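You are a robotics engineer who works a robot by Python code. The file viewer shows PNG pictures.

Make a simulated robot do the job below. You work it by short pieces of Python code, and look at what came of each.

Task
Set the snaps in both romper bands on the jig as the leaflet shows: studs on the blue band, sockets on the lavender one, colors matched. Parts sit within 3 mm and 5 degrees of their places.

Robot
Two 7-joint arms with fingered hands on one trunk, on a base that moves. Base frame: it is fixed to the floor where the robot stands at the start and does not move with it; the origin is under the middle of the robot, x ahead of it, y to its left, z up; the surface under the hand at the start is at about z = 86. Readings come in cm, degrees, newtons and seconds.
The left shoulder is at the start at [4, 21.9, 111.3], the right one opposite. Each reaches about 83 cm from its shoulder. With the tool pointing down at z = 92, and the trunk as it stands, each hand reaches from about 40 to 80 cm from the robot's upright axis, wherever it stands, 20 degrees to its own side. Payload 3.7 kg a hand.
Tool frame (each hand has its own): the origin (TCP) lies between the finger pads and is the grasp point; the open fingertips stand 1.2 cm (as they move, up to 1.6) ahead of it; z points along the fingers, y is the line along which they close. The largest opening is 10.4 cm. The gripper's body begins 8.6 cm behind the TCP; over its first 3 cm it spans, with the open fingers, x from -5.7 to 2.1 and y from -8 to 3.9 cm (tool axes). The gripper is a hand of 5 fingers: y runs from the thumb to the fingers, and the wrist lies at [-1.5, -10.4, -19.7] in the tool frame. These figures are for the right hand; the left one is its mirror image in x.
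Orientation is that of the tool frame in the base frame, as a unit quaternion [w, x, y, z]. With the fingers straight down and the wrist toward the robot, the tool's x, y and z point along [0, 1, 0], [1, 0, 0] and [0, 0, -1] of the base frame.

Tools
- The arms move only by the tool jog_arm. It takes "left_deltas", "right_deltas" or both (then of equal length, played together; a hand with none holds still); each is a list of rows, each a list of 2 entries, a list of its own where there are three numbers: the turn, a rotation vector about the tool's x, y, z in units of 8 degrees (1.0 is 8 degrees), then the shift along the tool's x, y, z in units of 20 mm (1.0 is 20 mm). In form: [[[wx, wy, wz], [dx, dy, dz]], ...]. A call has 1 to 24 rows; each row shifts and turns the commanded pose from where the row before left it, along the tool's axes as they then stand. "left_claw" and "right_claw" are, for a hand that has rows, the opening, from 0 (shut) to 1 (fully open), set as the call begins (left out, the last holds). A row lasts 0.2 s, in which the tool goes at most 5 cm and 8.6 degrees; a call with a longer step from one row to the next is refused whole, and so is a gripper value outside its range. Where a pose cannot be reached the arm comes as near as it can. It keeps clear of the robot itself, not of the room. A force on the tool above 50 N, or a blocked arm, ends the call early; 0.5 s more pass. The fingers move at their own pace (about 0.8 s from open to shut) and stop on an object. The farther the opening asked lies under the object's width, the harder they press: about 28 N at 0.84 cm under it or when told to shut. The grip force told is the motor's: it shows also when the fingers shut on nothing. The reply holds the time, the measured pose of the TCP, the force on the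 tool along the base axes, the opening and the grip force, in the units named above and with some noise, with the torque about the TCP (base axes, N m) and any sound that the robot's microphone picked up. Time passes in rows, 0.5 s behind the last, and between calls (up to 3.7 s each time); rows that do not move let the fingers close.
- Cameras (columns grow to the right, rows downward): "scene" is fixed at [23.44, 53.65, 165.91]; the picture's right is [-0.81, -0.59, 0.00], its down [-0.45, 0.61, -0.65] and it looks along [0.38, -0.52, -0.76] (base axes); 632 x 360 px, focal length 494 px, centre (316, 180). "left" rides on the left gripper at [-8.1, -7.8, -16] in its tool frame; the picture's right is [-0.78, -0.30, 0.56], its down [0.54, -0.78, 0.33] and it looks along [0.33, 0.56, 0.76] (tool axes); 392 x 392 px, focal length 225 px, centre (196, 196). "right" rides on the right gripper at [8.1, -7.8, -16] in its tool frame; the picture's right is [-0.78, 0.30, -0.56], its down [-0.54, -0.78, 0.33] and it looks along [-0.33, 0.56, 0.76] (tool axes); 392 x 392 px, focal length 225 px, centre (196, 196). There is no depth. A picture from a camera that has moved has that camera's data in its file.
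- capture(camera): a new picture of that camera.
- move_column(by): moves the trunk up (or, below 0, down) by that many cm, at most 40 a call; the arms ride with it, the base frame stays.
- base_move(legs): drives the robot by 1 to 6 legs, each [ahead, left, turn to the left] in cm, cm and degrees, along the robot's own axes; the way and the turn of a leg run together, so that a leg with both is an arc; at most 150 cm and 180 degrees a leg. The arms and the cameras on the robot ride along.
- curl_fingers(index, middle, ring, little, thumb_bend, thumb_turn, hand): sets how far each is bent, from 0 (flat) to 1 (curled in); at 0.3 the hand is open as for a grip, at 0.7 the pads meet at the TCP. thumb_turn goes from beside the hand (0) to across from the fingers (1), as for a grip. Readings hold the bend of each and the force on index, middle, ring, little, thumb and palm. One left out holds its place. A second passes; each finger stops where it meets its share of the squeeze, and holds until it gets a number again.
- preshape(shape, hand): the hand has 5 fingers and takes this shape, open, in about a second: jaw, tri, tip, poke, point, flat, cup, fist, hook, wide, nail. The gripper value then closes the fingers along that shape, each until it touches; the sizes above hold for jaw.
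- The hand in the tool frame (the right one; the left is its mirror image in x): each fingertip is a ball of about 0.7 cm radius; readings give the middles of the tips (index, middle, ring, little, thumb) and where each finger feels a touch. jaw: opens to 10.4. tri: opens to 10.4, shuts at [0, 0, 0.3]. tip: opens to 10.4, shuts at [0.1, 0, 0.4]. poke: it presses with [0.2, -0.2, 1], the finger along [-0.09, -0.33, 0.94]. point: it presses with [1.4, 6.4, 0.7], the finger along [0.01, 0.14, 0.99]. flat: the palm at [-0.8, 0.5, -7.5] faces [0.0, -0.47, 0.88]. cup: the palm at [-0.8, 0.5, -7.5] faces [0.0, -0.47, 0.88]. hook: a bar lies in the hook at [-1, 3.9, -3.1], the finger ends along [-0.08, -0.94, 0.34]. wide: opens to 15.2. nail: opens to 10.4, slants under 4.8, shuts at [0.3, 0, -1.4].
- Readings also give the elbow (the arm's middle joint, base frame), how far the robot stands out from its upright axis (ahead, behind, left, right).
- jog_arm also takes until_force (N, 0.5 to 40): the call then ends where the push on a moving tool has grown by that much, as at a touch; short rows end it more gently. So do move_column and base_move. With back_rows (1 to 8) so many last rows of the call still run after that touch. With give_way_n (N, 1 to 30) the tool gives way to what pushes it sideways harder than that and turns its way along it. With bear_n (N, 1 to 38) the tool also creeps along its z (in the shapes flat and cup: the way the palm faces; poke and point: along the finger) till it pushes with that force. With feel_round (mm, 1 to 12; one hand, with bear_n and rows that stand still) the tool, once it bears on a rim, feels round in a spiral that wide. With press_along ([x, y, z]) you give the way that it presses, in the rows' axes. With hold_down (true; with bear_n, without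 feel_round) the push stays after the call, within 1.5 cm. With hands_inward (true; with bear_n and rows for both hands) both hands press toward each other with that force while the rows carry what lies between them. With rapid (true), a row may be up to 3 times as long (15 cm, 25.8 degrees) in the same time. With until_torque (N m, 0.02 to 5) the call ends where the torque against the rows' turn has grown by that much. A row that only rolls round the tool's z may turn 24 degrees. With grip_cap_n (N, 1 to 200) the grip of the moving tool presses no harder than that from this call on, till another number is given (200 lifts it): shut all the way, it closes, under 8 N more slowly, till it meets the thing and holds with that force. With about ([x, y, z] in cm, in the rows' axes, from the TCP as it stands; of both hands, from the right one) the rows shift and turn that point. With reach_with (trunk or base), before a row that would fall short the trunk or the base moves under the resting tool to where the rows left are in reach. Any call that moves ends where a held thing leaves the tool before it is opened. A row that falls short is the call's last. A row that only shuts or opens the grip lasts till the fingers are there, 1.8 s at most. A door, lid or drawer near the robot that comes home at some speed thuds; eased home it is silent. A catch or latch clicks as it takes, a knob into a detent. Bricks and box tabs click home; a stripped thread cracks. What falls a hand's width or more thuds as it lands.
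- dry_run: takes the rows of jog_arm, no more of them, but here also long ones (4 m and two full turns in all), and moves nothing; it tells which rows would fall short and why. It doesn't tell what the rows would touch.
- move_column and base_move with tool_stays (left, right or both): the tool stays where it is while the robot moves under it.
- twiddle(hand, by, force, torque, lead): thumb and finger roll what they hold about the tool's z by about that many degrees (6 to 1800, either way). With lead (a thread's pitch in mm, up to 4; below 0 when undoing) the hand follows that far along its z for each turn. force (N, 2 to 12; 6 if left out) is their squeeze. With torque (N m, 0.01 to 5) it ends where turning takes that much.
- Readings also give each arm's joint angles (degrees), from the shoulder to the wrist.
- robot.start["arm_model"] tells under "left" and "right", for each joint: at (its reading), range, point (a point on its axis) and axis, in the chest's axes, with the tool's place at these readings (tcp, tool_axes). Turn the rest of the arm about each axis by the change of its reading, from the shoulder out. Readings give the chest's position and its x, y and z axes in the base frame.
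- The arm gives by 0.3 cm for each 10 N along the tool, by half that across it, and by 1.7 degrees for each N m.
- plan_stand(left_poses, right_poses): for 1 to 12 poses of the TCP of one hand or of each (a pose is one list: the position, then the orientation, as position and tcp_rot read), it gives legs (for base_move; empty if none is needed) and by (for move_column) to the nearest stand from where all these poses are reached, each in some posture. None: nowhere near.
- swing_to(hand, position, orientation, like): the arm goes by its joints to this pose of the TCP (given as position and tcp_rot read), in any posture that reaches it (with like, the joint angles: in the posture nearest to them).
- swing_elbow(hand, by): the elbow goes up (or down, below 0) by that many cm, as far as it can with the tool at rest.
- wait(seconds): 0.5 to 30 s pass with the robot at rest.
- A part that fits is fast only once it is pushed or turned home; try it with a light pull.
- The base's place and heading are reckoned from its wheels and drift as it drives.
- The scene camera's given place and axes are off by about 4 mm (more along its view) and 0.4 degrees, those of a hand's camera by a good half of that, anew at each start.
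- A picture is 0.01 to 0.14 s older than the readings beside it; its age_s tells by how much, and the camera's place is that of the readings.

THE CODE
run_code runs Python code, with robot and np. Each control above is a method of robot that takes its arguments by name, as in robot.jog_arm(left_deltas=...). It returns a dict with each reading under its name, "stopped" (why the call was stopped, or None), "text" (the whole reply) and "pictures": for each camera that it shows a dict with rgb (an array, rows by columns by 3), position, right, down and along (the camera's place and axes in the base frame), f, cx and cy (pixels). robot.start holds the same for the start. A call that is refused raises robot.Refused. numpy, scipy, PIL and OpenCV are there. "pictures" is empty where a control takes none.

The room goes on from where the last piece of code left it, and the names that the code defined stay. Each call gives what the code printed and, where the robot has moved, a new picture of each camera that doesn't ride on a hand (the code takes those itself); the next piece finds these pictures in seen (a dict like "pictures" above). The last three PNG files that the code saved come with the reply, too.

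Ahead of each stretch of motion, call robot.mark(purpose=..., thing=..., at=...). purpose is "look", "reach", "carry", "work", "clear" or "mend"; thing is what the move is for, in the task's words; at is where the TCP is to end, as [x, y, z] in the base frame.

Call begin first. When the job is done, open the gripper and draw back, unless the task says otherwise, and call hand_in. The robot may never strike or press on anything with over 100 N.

Request:
begin()

```text
The code runs in /workdir/runs/start0.
t: 0.0
left_position: [38.18, 29.11, 113.44]
left_tcp_rot: [0.0, 0.707, 0.708, -0.001]
left_wrist_force: [-0.5, -0.2, 0.7]
left_moment: [0.04, 0.0, 0.0]
left_opening: 10.35
left_finger_force: 0.0
left_shape: jaw
left_bend: [0.3, 0.3, 0.3, 0.3, 0.3, 0.97]
left_finger forces: [0.0, 0.0, 0.0, 0.1, 0.0, 0.1]
left_fingertips: [[-0.6, 5.8, 0.31], [1.13, 5.85, 0.38], [2.78, 5.97, 0.02], [4.36, 5.69, -1.88], [0.03, -5.92, 0.25]]
left_joint angles: [0.0, 118.8, 32.7, 121.6, 105.9, -71.9, 45.8]
left_elbow: [5.67, 49.35, 127.3]
right_position: [60.04, -10.05, 112.08]
right_tcp_rot: [-0.001, 0.707, 0.707, 0.0]
right_wrist_force: [0.8, -0.2, 0.0]
right_moment: [0.02, 0.0, 0.01]
right_opening: 10.36
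right_finger_force: 0.0
right_shape: jaw
right_bend: [0.3, 0.3, 0.3, 0.3, 0.3, 0.97]
right_finger forces: [0.1, 0.1, 0.1, 0.0, 0.0, 0.0]
right_fingertips: [[0.63, 5.83, 0.28], [-1.06, 5.89, 0.42], [-2.8, 5.84, -0.02], [-4.3, 5.76, -1.94], [-0.04, -5.9, 0.16]]
right_joint angles: [98.3, 20.3, -62.0, 74.6, -120.6, 97.8, -134.6]
right_elbow: [34.01, -31.21, 116.46]
trunk travel left (down, up): [-35.0, 12.1]
robot x, y, heading: [0.14, -0.01, -0.1]
stands out: [67.7, 37.4, 57.2, 39.0]
chest position: [0.17, 0.06, 111.24]
chest axes: [[1.0, 0.0, -0.0016], [0.0, 1.0, -0.0011], [0.0016, 0.0011, 1.0]]
at 0 s; pictures: scene
```

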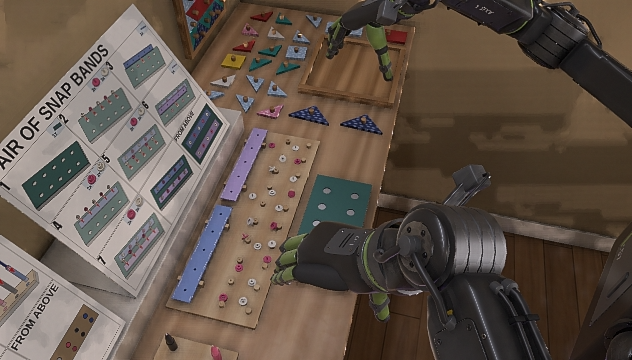

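```python
from PIL import Image
import cv2, json
print(robot.start.keys())
print(robot.start["arm_model"])
def save(p,name,s=3,crop=None):
    im=Image.fromarray(p['rgb'] if isinstance(p,dict) else p)
    if crop: im=im.crop(crop)
    im=im.resize((int(im.width*s),int(im.height*s)),Image.LANCZOS)
    im.save(name)
P={}
for c in ['scene','left','right']:
    r=robot.capture(camera=c)
    P[c]=r['pictures'][c]
    print({k:v for k,v in P[c].items() if k!='rgb'})
save(P['scene'],'scene.png',3)
save(P['left'],'left.png',3)
save(P['right'],'right.png',3)
```

```text
dict_keys(['stopped', 'text', 't', 'left_position', 'left_tcp_rot', 'left_wrist_force', 'left_moment', 'left_opening', 'left_finger_force', 'left_shape', 'left_bend', 'left_finger forces', 'left_fingertips', 'left_joint angles', 'left_elbow', 'right_position', 'right_tcp_rot', 'right_wrist_force', 'right_moment', 'right_opening', 'right_finger_force', 'right_shape', 'right_bend', 'right_finger forces', 'right_fingertips', 'right_joint angles', 'right_elbow', 'trunk travel left (down, up)', 'robot x, y, heading', 'stands out', 'chest position', 'chest axes', 'pictures', 'arm_model'])
{'left': {'at': [0.02, 118.82, 32.73, 121.56, 105.89, -71.92, 45.81], 'range': [[-66.0, 170.0], [-23.0, 147.0], [-147.0, 147.0], [2.0, 144.0], [-164.0, 164.0], [-115.0, 115.0], [-172.0, 172.0]], 'point': [[3.82, 14.94, 0.08], [3.82, 21.79, 0.09], [3.82, 30.13, 4.68], [5.48, 49.05, 16.36], [13.07, 43.89, 19.1], [27.34, 30.33, 22.13], [30.66, 30.34, 17.75]], 'axis': [[0.0, -1.0, -0.0011], [1.0, 0.0, 0.0018], [0.0009, -0.8756, -0.483], [0.5421, 0.4063, -0.7356], [-0.7165, 0.6808, -0.152], [-0.5706, -0.6974, -0.4335], [-0.6038, -0.0015, 0.7972]], 'slides': [False, False, False, False, False, False, False], 'tcp': [37.83, 28.86, 2.43], 'tool_axes':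 [[-0.0014, 1.0, 0.0008], [1.0, 0.0014, 0.0025], [0.0025, 0.0008, -1.0]]}, 'right': {'at': [98.28, 20.34, -61.97, 74.59, -120.58, 97.78, -134.59], 'range': [[-66.0, 170.0], [-23.0, 147.0], [-147.0, 147.0], [2.0, 144.0], [-164.0, 164.0], [-115.0, 115.0], [-172.0, 172.0]], 'point': [[3.82, -15.18, 0.05], [3.82, -22.03, 0.04], [12.65, -25.34, 1.34], [33.72, -31.41, 5.38], [39.82, -25.92, 10.32], [49.24, -11.88, 20.84], [52.55, -11.87, 16.45]], 'axis': [[0.0, -1.0, -0.0011], [0.1456, 0.0011, -0.9893], [0.9276, -0.3478, 0.1362], [-0.2902, -0.4415, 0.849], [0.4731, 0.705, 0.5283], [-0.5685, 0.7024, -0.4283], [0.6028, 0.0014, -0.7979]], 'slides': [False, False, False, False, False, False, False], 'tcp': [59.71, -10.34, 1.13], 'tool_axes': [[-0.0004, 1.0, 0.0015], [1.0, 0.0004, 0.0013], [0.0013, 0.0015, -1.0]]}}
{'position': array([ 23.44,  53.65, 165.91]), 'right': array([-0.8075, -0.5899,  0.    ]), 'down': array([-0.4487,  0.6143, -0.6491]), 'along': array([ 0.3829, -0.5241, -0.7607]), 'f': 494.5, 'cx': 316.0, 'cy': 180.0, 'age_s': 0.043}
{'position': array([ 30.25,  21.23, 129.24]), 'right': array([-0.2951, -0.7767, -0.5565]), 'down': array([-0.7773,  0.5339, -0.3329]), 'along': array([ 0.5557,  0.3344, -0.7612]), 'f': 224.8, 'cx': 196.0, 'cy': 196.0, 'age_s': 0.052}
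{'position': array([ 52.28,  -2.07, 128.03]), 'right': array([ 0.2954, -0.7765,  0.5565]), 'down': array([-0.7783, -0.5334, -0.3312]), 'along': array([ 0.5541, -0.3354, -0.762 ]), 'f': 224.8, 'cx': 196.0, 'cy': 196.0, 'age_s': 0.029}
at 0 s; pictures: scene.png, left.png, right.png
```

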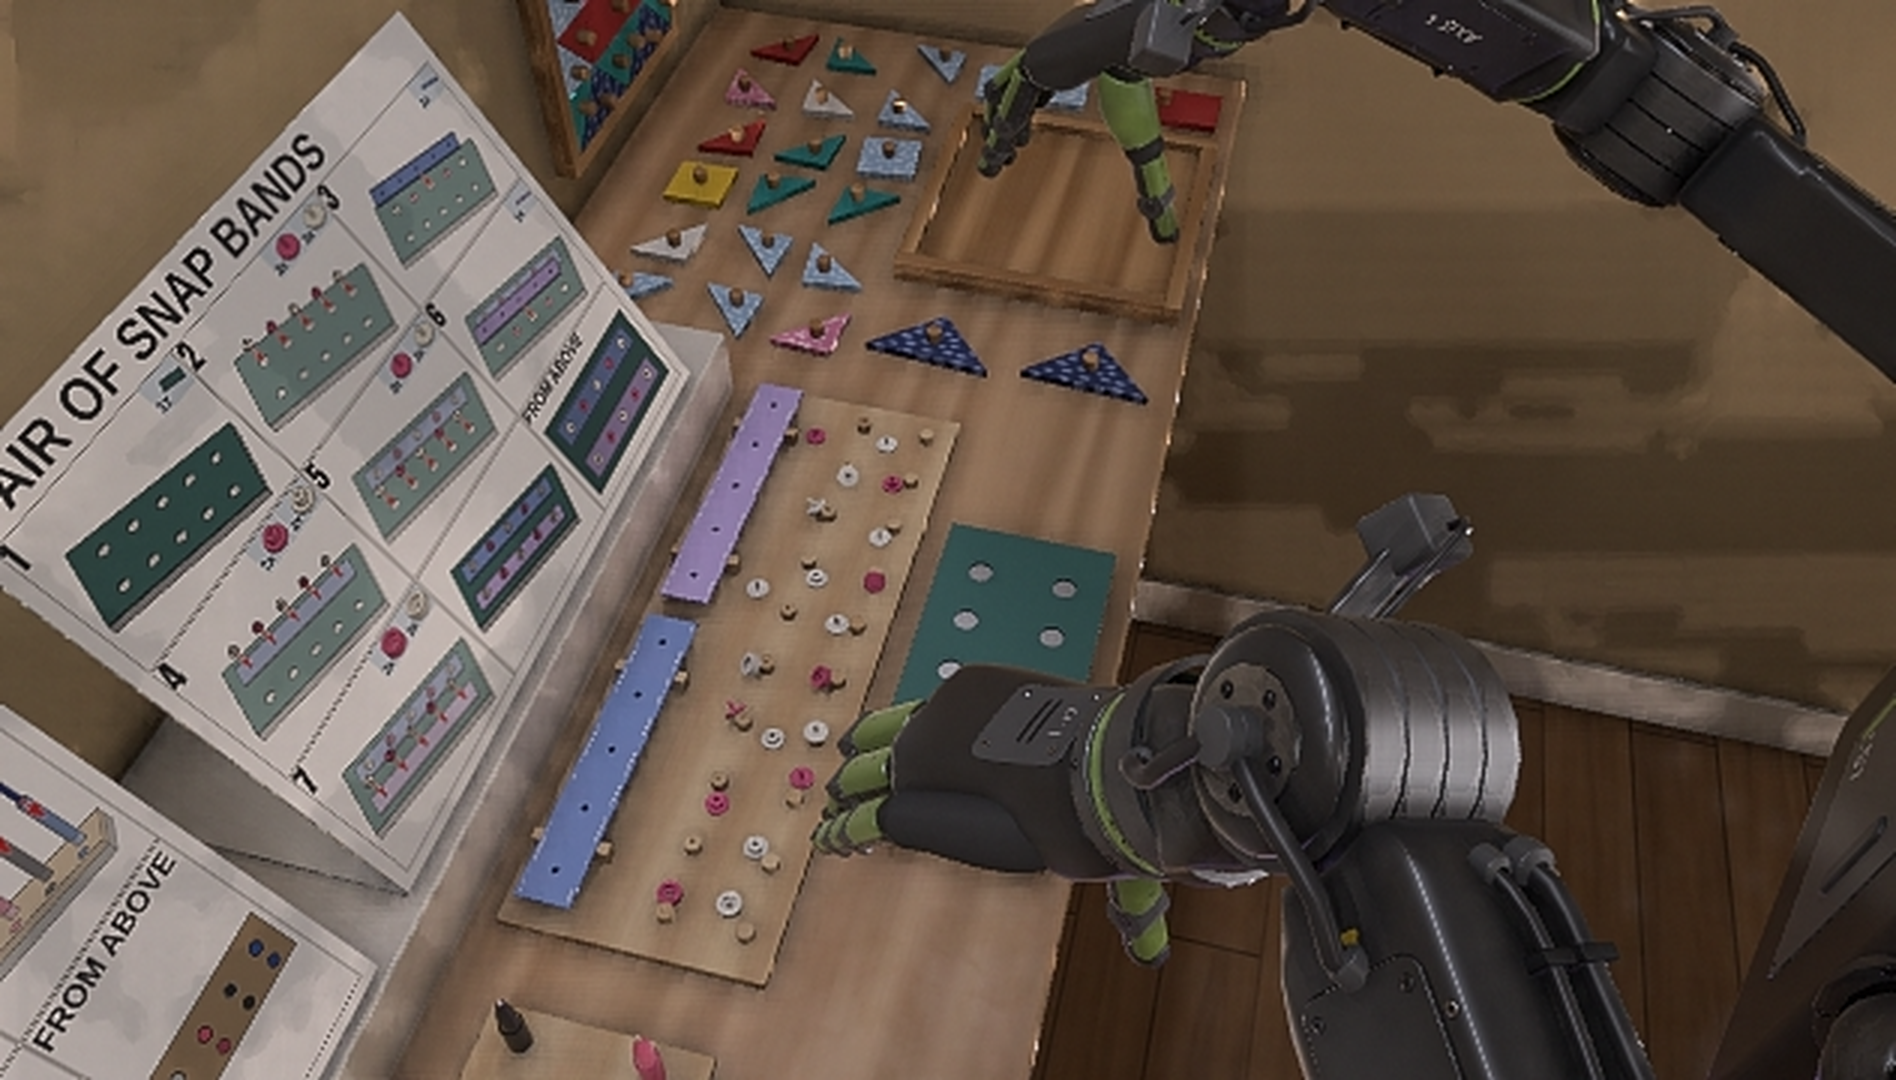

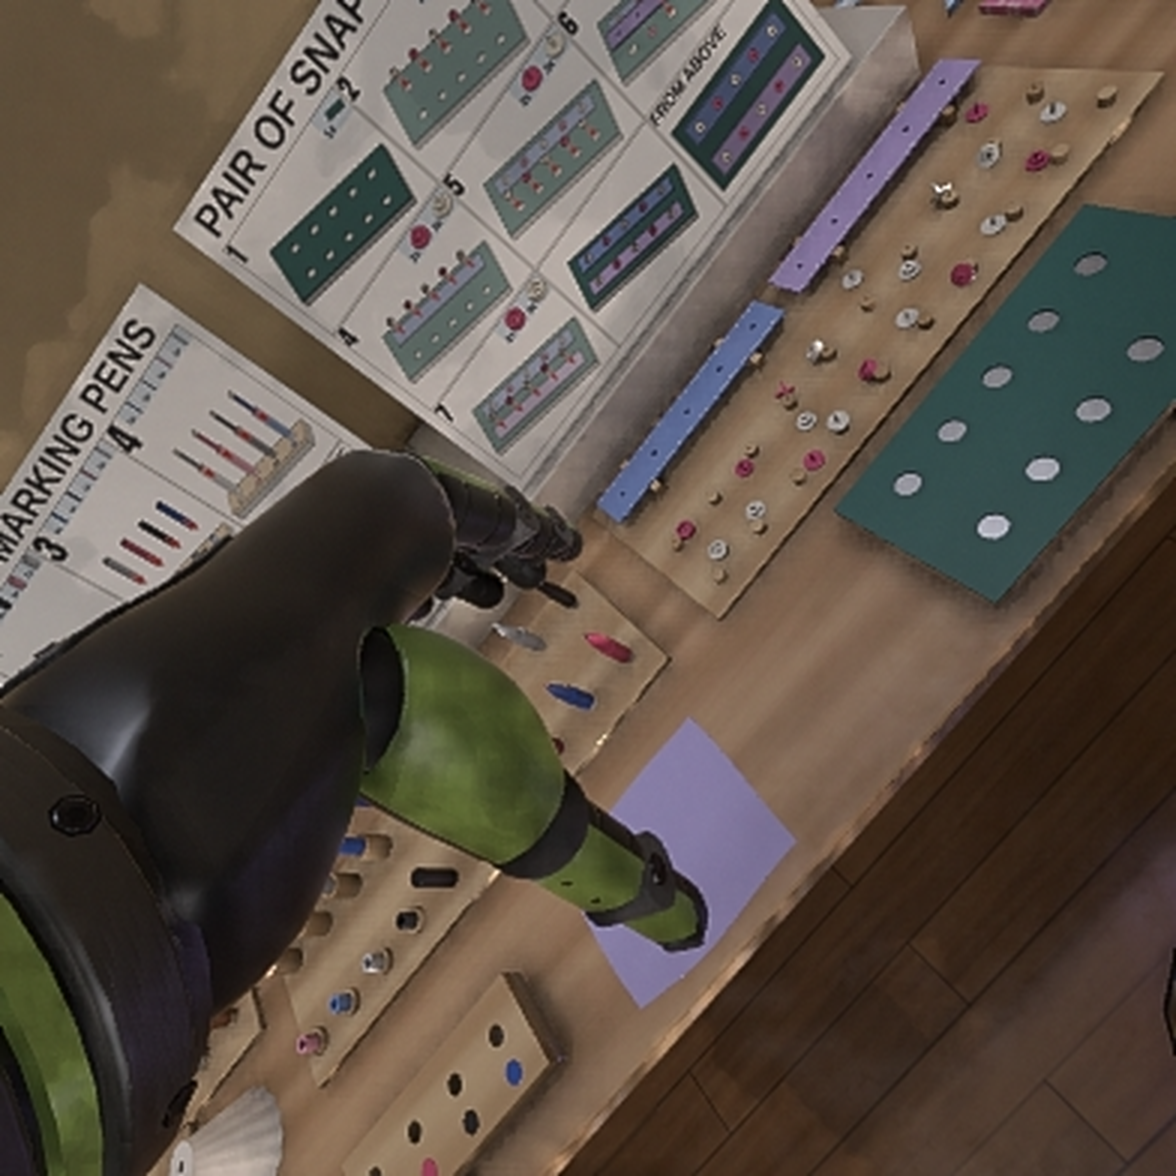

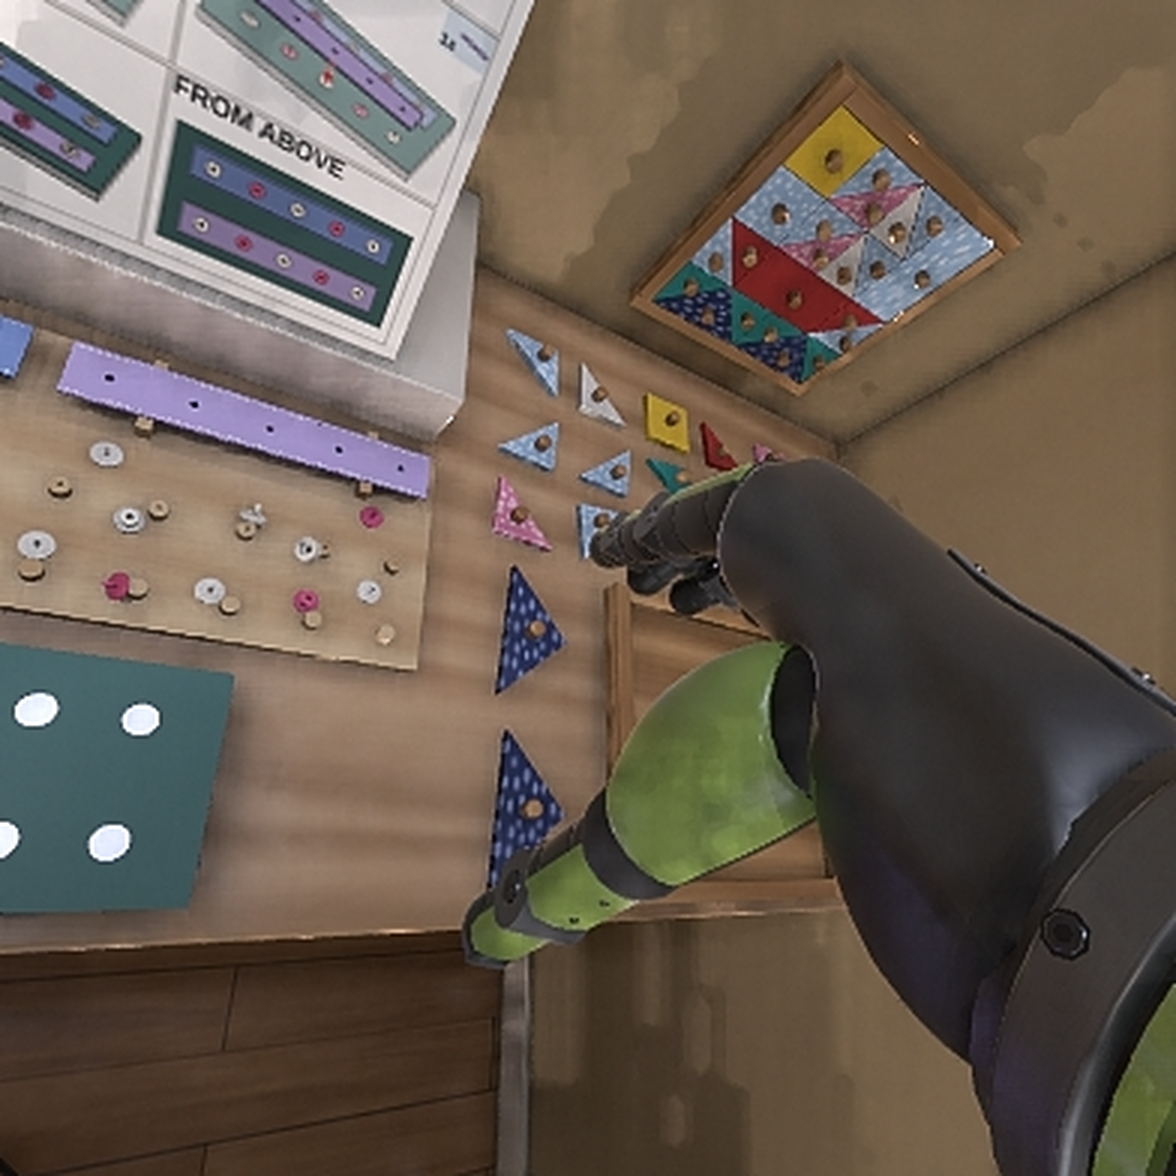

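```python
def cap(c,n=8):
    ims=[];ps=[]
    for i in range(n):
        p=robot.capture(camera=c)['pictures'][c]
        ims.append(p['rgb'].astype(float)); ps.append(p)
    q=dict(ps[0])
    for k in ['position','right','down','along']:
        q[k]=np.mean([np.array(x[k]) for x in ps],0)
    q['rgb']=np.clip(np.mean(ims,0)+.5,0,255).astype(np.uint8)
    q['sd']=np.std(ims,0).mean()
    return q
P0={c:cap(c,12) for c in ['scene','left','right']}
for c in P0: print(c,P0[c]['sd'],P0[c]['position'])
def proj(p,X):
    X=np.asarray(X,float)-p['position']
    z=X@p['along']
    return np.stack([p['cx']+p['f']*(X@p['right'])/z,p['cy']+p['f']*(X@p['down'])/z],-1)
def ray(p,u,v):
    d=p['along']+p['right']*(u-p['cx'])/p['f']+p['down']*(v-p['cy'])/p['f']
    return d/np.linalg.norm(d)
def onz(p,u,v,z):
    d=ray(p,u,v); return p['position']+d*(z-p['position'][2])/d[2]
def tri(obs):
    A=np.zeros((3,3));b=np.zeros(3)
    for p,u,v in obs:
        d=ray(p,u,v);M=np.eye(3)-np.outer(d,d);A+=M;b+=M@p['position']
    X=np.linalg.solve(A,b)
    return X,[np.round(proj(p,X)-[u,v],2) for p,u,v in obs]
# leaflet
src=np.float32([[402,12],[686,368],[405,892],[-60,545]])/3
im=P0['scene']['rgb']
# estimate top-left corner 
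dst=np.float32([[1500,0],[1500,1100],[0,1100],[0,0]])
H=cv2.getPerspectiveTransform(src,dst)
out=cv2.warpPerspective(im,H,(1500,1100),flags=cv2.INTER_CUBIC)
Image.fromarray(out).save('leaf.png')
save(P0['scene'],'s2.png',7,(150,115,390,340))
save(P0['left'],'l2.png',7,(190,10,392,215))
print(tri([(P0['scene'],981/3,572/3),(P0['left'],1090/3,264/3),(P0['right'],141/3,719/3)]))
print(tri([(P0['scene'],960/3,422/3),(P0['left'],1163/3,72/3),(P0['right'],416/3,669/3)]))
print(tri([(P0['scene'],773/3,405/3),(P0['left'],951/3,81/3),(P0['right'],401/3,468/3)]))
```

```text
scene 0.7167616576571525 [ 23.44  53.65 165.91]
left 4.231325968860061 [ 30.25  21.23 129.24]
right 4.519081335320505 [ 52.28  -2.07 128.03]
(array([59.40339217,  0.56862399, 87.4206594 ]), [array([0.09, 0.09]), array([ 0.58, -0.07]), array([-0.03, -0.71])])
(array([ 69.34286072, -10.86963902,  86.6113892 ]), [array([0.4 , 0.56]), array([ 0.42, -0.51]), array([ 0.19, -0.76])])
(array([81.1812666 , -3.48562974, 87.44938709]), [array([1.15, 0.4 ]), array([-2.1 ,  0.46]), array([0.95, 0.65])])
at 0 s; pictures: leaf.png, s2.png, l2.png
```

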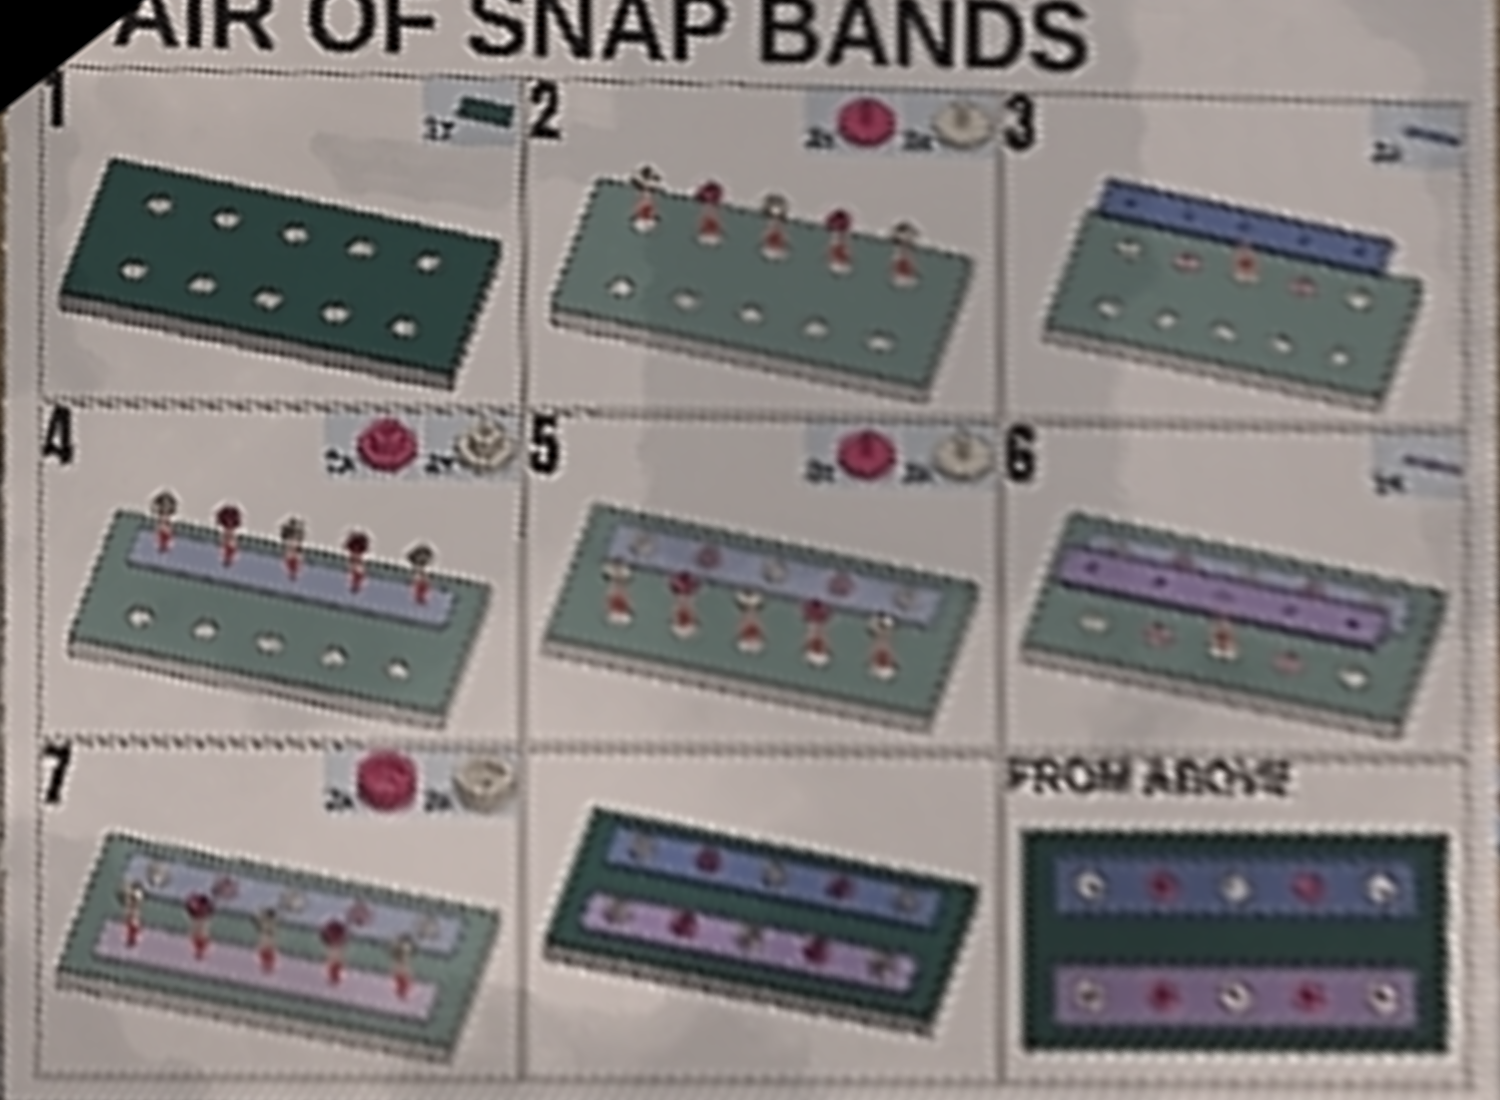

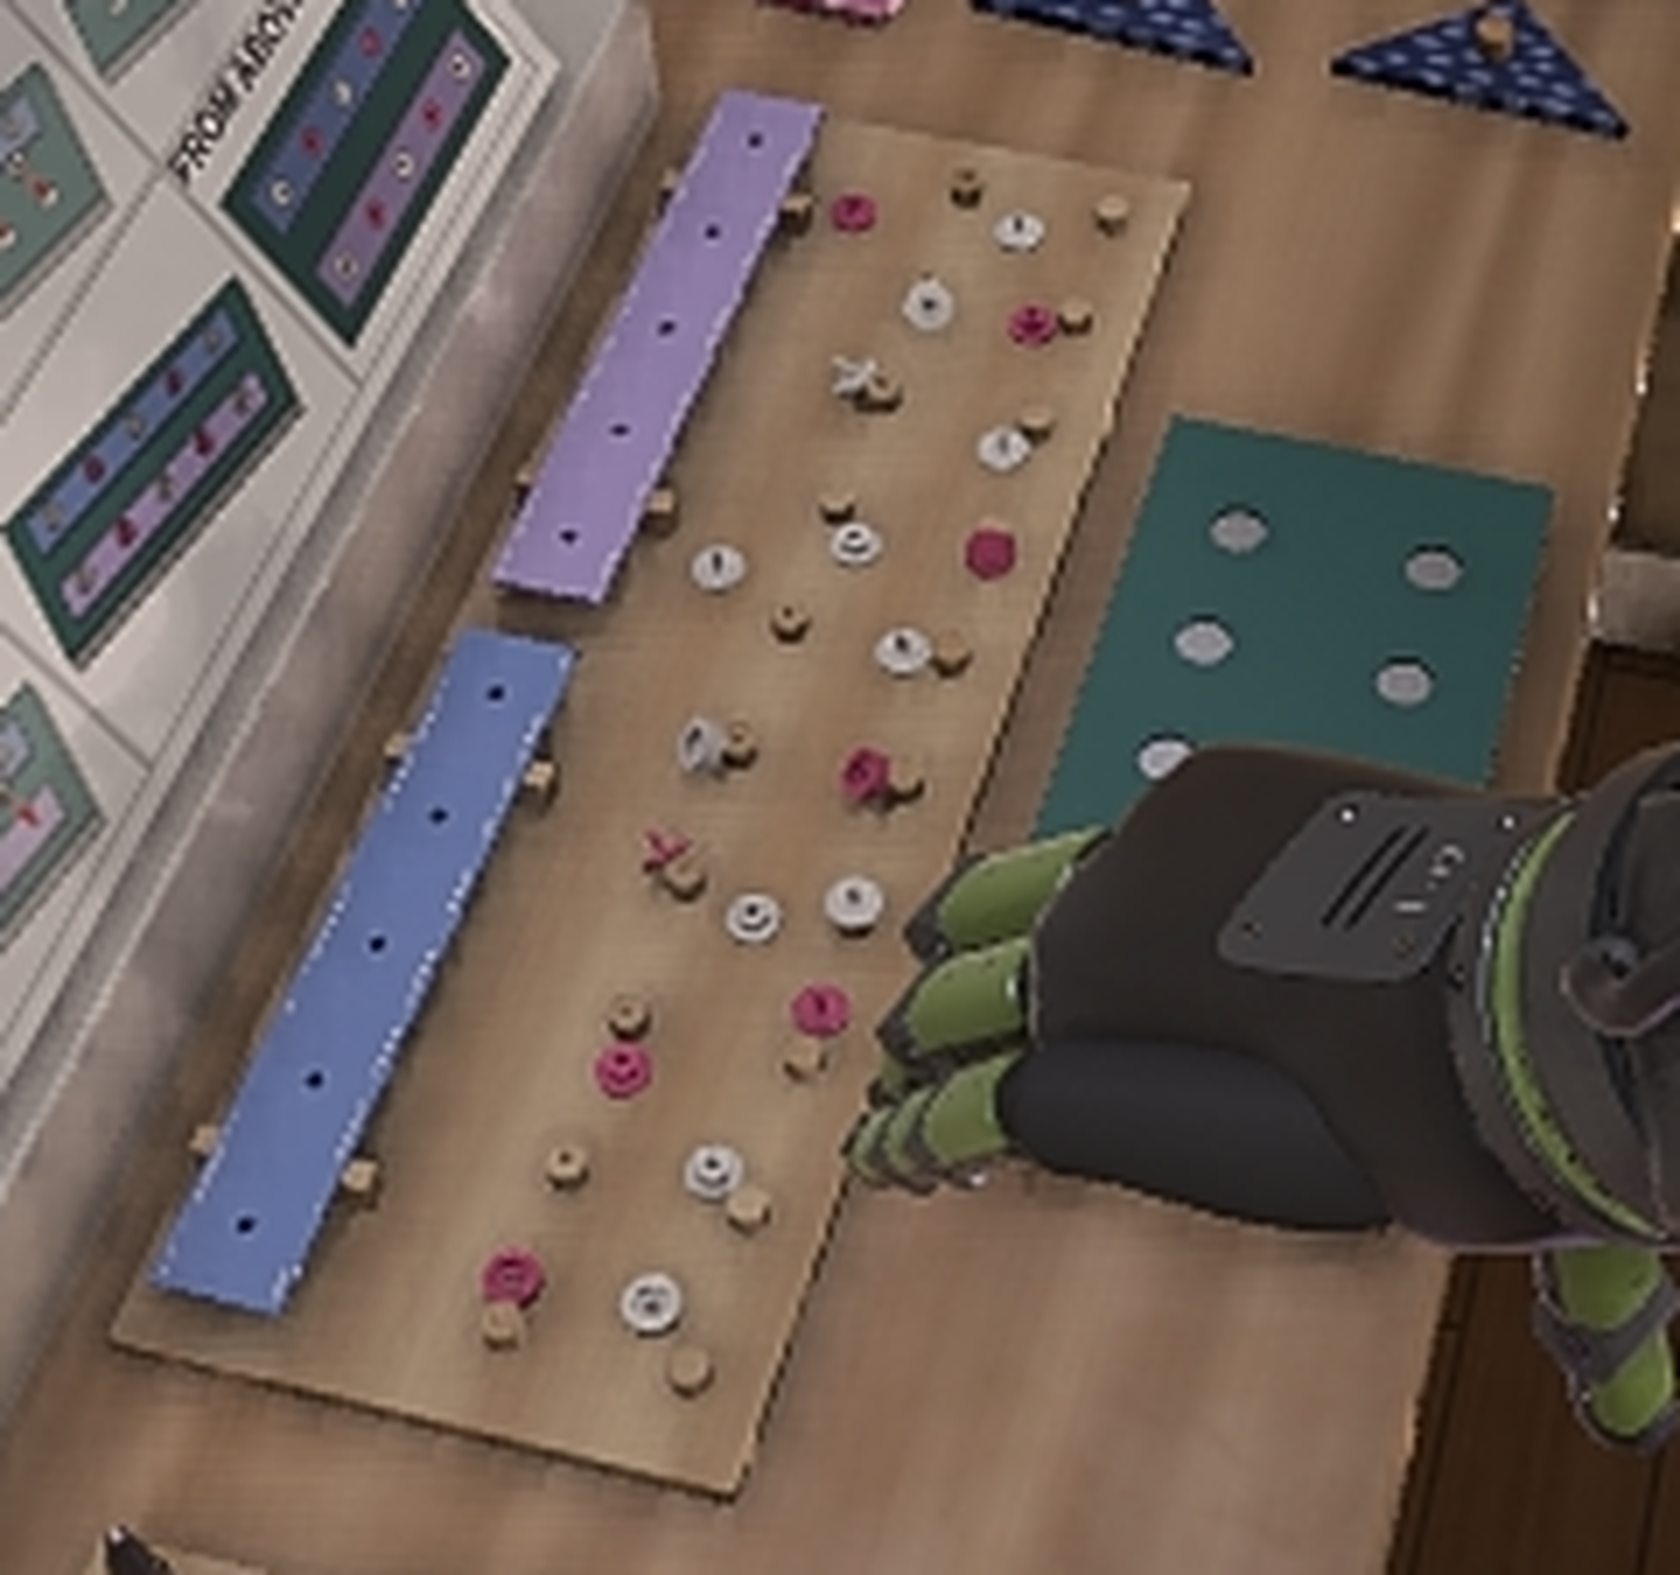

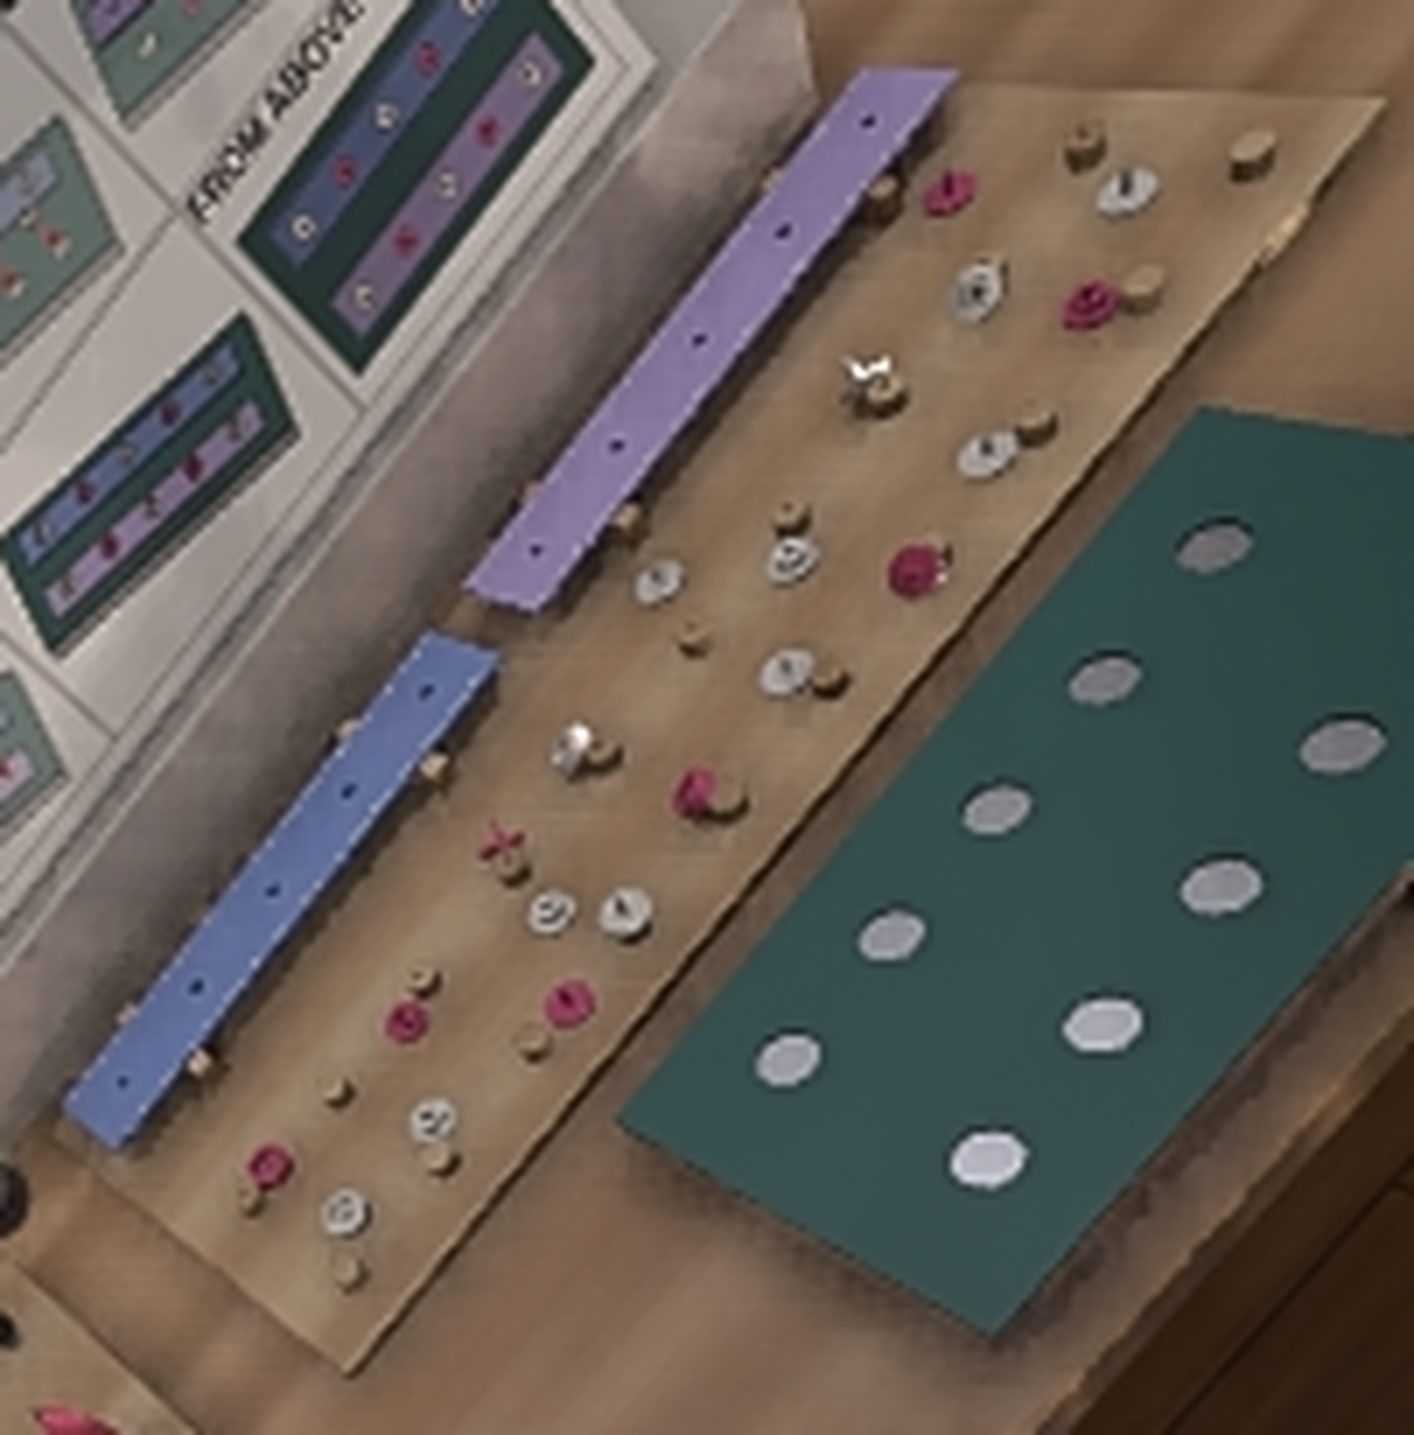

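```python
def ortho(p,c,ang,w,h,z,res=0.03):
    # view centred on c (x,y); up = direction ang (deg) in base frame
    a=np.radians(ang); up=np.array([np.cos(a),np.sin(a)]); rt=np.array([np.sin(a),-np.cos(a)])
    W=int(w/res);Hh=int(h/res)
    uu,vv=np.meshgrid((np.arange(W)-W/2)*res,(np.arange(Hh)-Hh/2)*res)
    XY=np.array(c)[None,None,:2]+uu[...,None]*rt-vv[...,None]*up
    X=np.concatenate([XY,np.full((Hh,W,1),z)],-1)
    m=proj(p,X).astype(np.float32)
    return cv2.remap(p['rgb'],m[...,0],m[...,1],cv2.INTER_CUBIC)
S,L,R=P0['scene'],P0['left'],P0['right']
def s7(u,v): return (S,150+u/7-.5+.5/7,115+v/7-.5+.5/7)
def l7(u,v): return (L,190+u/7-.5+.5/7,10+v/7-.5+.5/7)
for n,a,b in [('brd FL',(112,1335),(45,1130)),('brd NL',(738,1492),(350,1372)),('brd NR',(1188,183),(1386,98)),
 ('b1',(246,1224),(123,1082)),('b2',(315,1080),(196,987)),('b3',(377,943),(272,890)),('b4',(438,815),(348,791)),('b5',(496,693),(426,692)),
 ('l1',(569,536),(537,551)),('l2',(619,429),(617,445)),('l3',(666,327),(698,340)),('l4',(712,231),(783,231)),('l5',(755,140),(868,121)),
 ('jF5',(1238,531),(1214,547)),('jF4',(1203,643),(1105,680)),('jN4',(1405,684),(1342,745)),('jigFR',(1176,416),(1199,405))]:
    X,e=tri([s7(*a),l7(*b)]); print(n,X.round(2),e)
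for c in P0:
    Image.fromarray(ortho(P0[c],(60,14),40,62,42,86.7,0.035)).save(f'o_{c}.png')
```

```text
brd FL [67.66 37.39 86.8 ] [array([-0.37, -1.01]), array([0.1 , 0.71])]
brd NL [52.63 31.28 86.41] [array([-0.55, -0.86]), array([0.2 , 0.76])]
brd NR [ 69.97 -11.3   86.02] [array([-0.05,  0.11]), array([ 0.09, -0.19])]
b1 [66.58 33.58 87.74] [array([-0.19, -0.5 ]), array([0.04, 0.37])]
b2 [68.06 29.68 87.85] [array([-0.14, -0.43]), array([0.02, 0.33])]
b3 [69.73 25.74 87.75] [array([-0.08, -0.23]), array([-0.01,  0.19])]
b4 [71.26 21.82 87.81] [array([-0.06, -0.23]), array([-0.02,  0.2 ])]
b5 [72.78 17.9  87.82] [array([-0.02, -0.01]), array([-0.02,  0.01])]
l1 [75.09 12.41 87.64] [array([-0.02,  0.09]), array([-0.01, -0.08])]
l2 [76.66  8.49 87.7 ] [array([-0.02,  0.03]), array([-0.01, -0.03])]
l3 [78.27  4.57 87.69] [array([-0.04,  0.18]), array([ 0.03, -0.2 ])]
l4 [79.89  0.57 87.62] [array([-0.04,  0.11]), array([ 0.02, -0.14])]
l5 [81.5  -3.39 87.59] [array([-0.03,  0.06]), array([ 0.01, -0.09])]
jF5 [59.52  0.65 87.5 ] [array([-0.01,  0.07]), array([ 0.01, -0.1 ])]
jF4 [57.99  4.53 87.41] [array([-0.01,  0.01]), array([-0.01, -0.02])]
jN4 [52.39  2.59 87.81] [array([-0.03, -0.06]), array([-0.02,  0.07])]
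jigFR [63.46 -1.68 87.79] [array([-0.02,  0.1 ]), array([ 0.04, -0.15])]
at 0 s; pictures: o_scene.png, o_left.png, o_right.png
```

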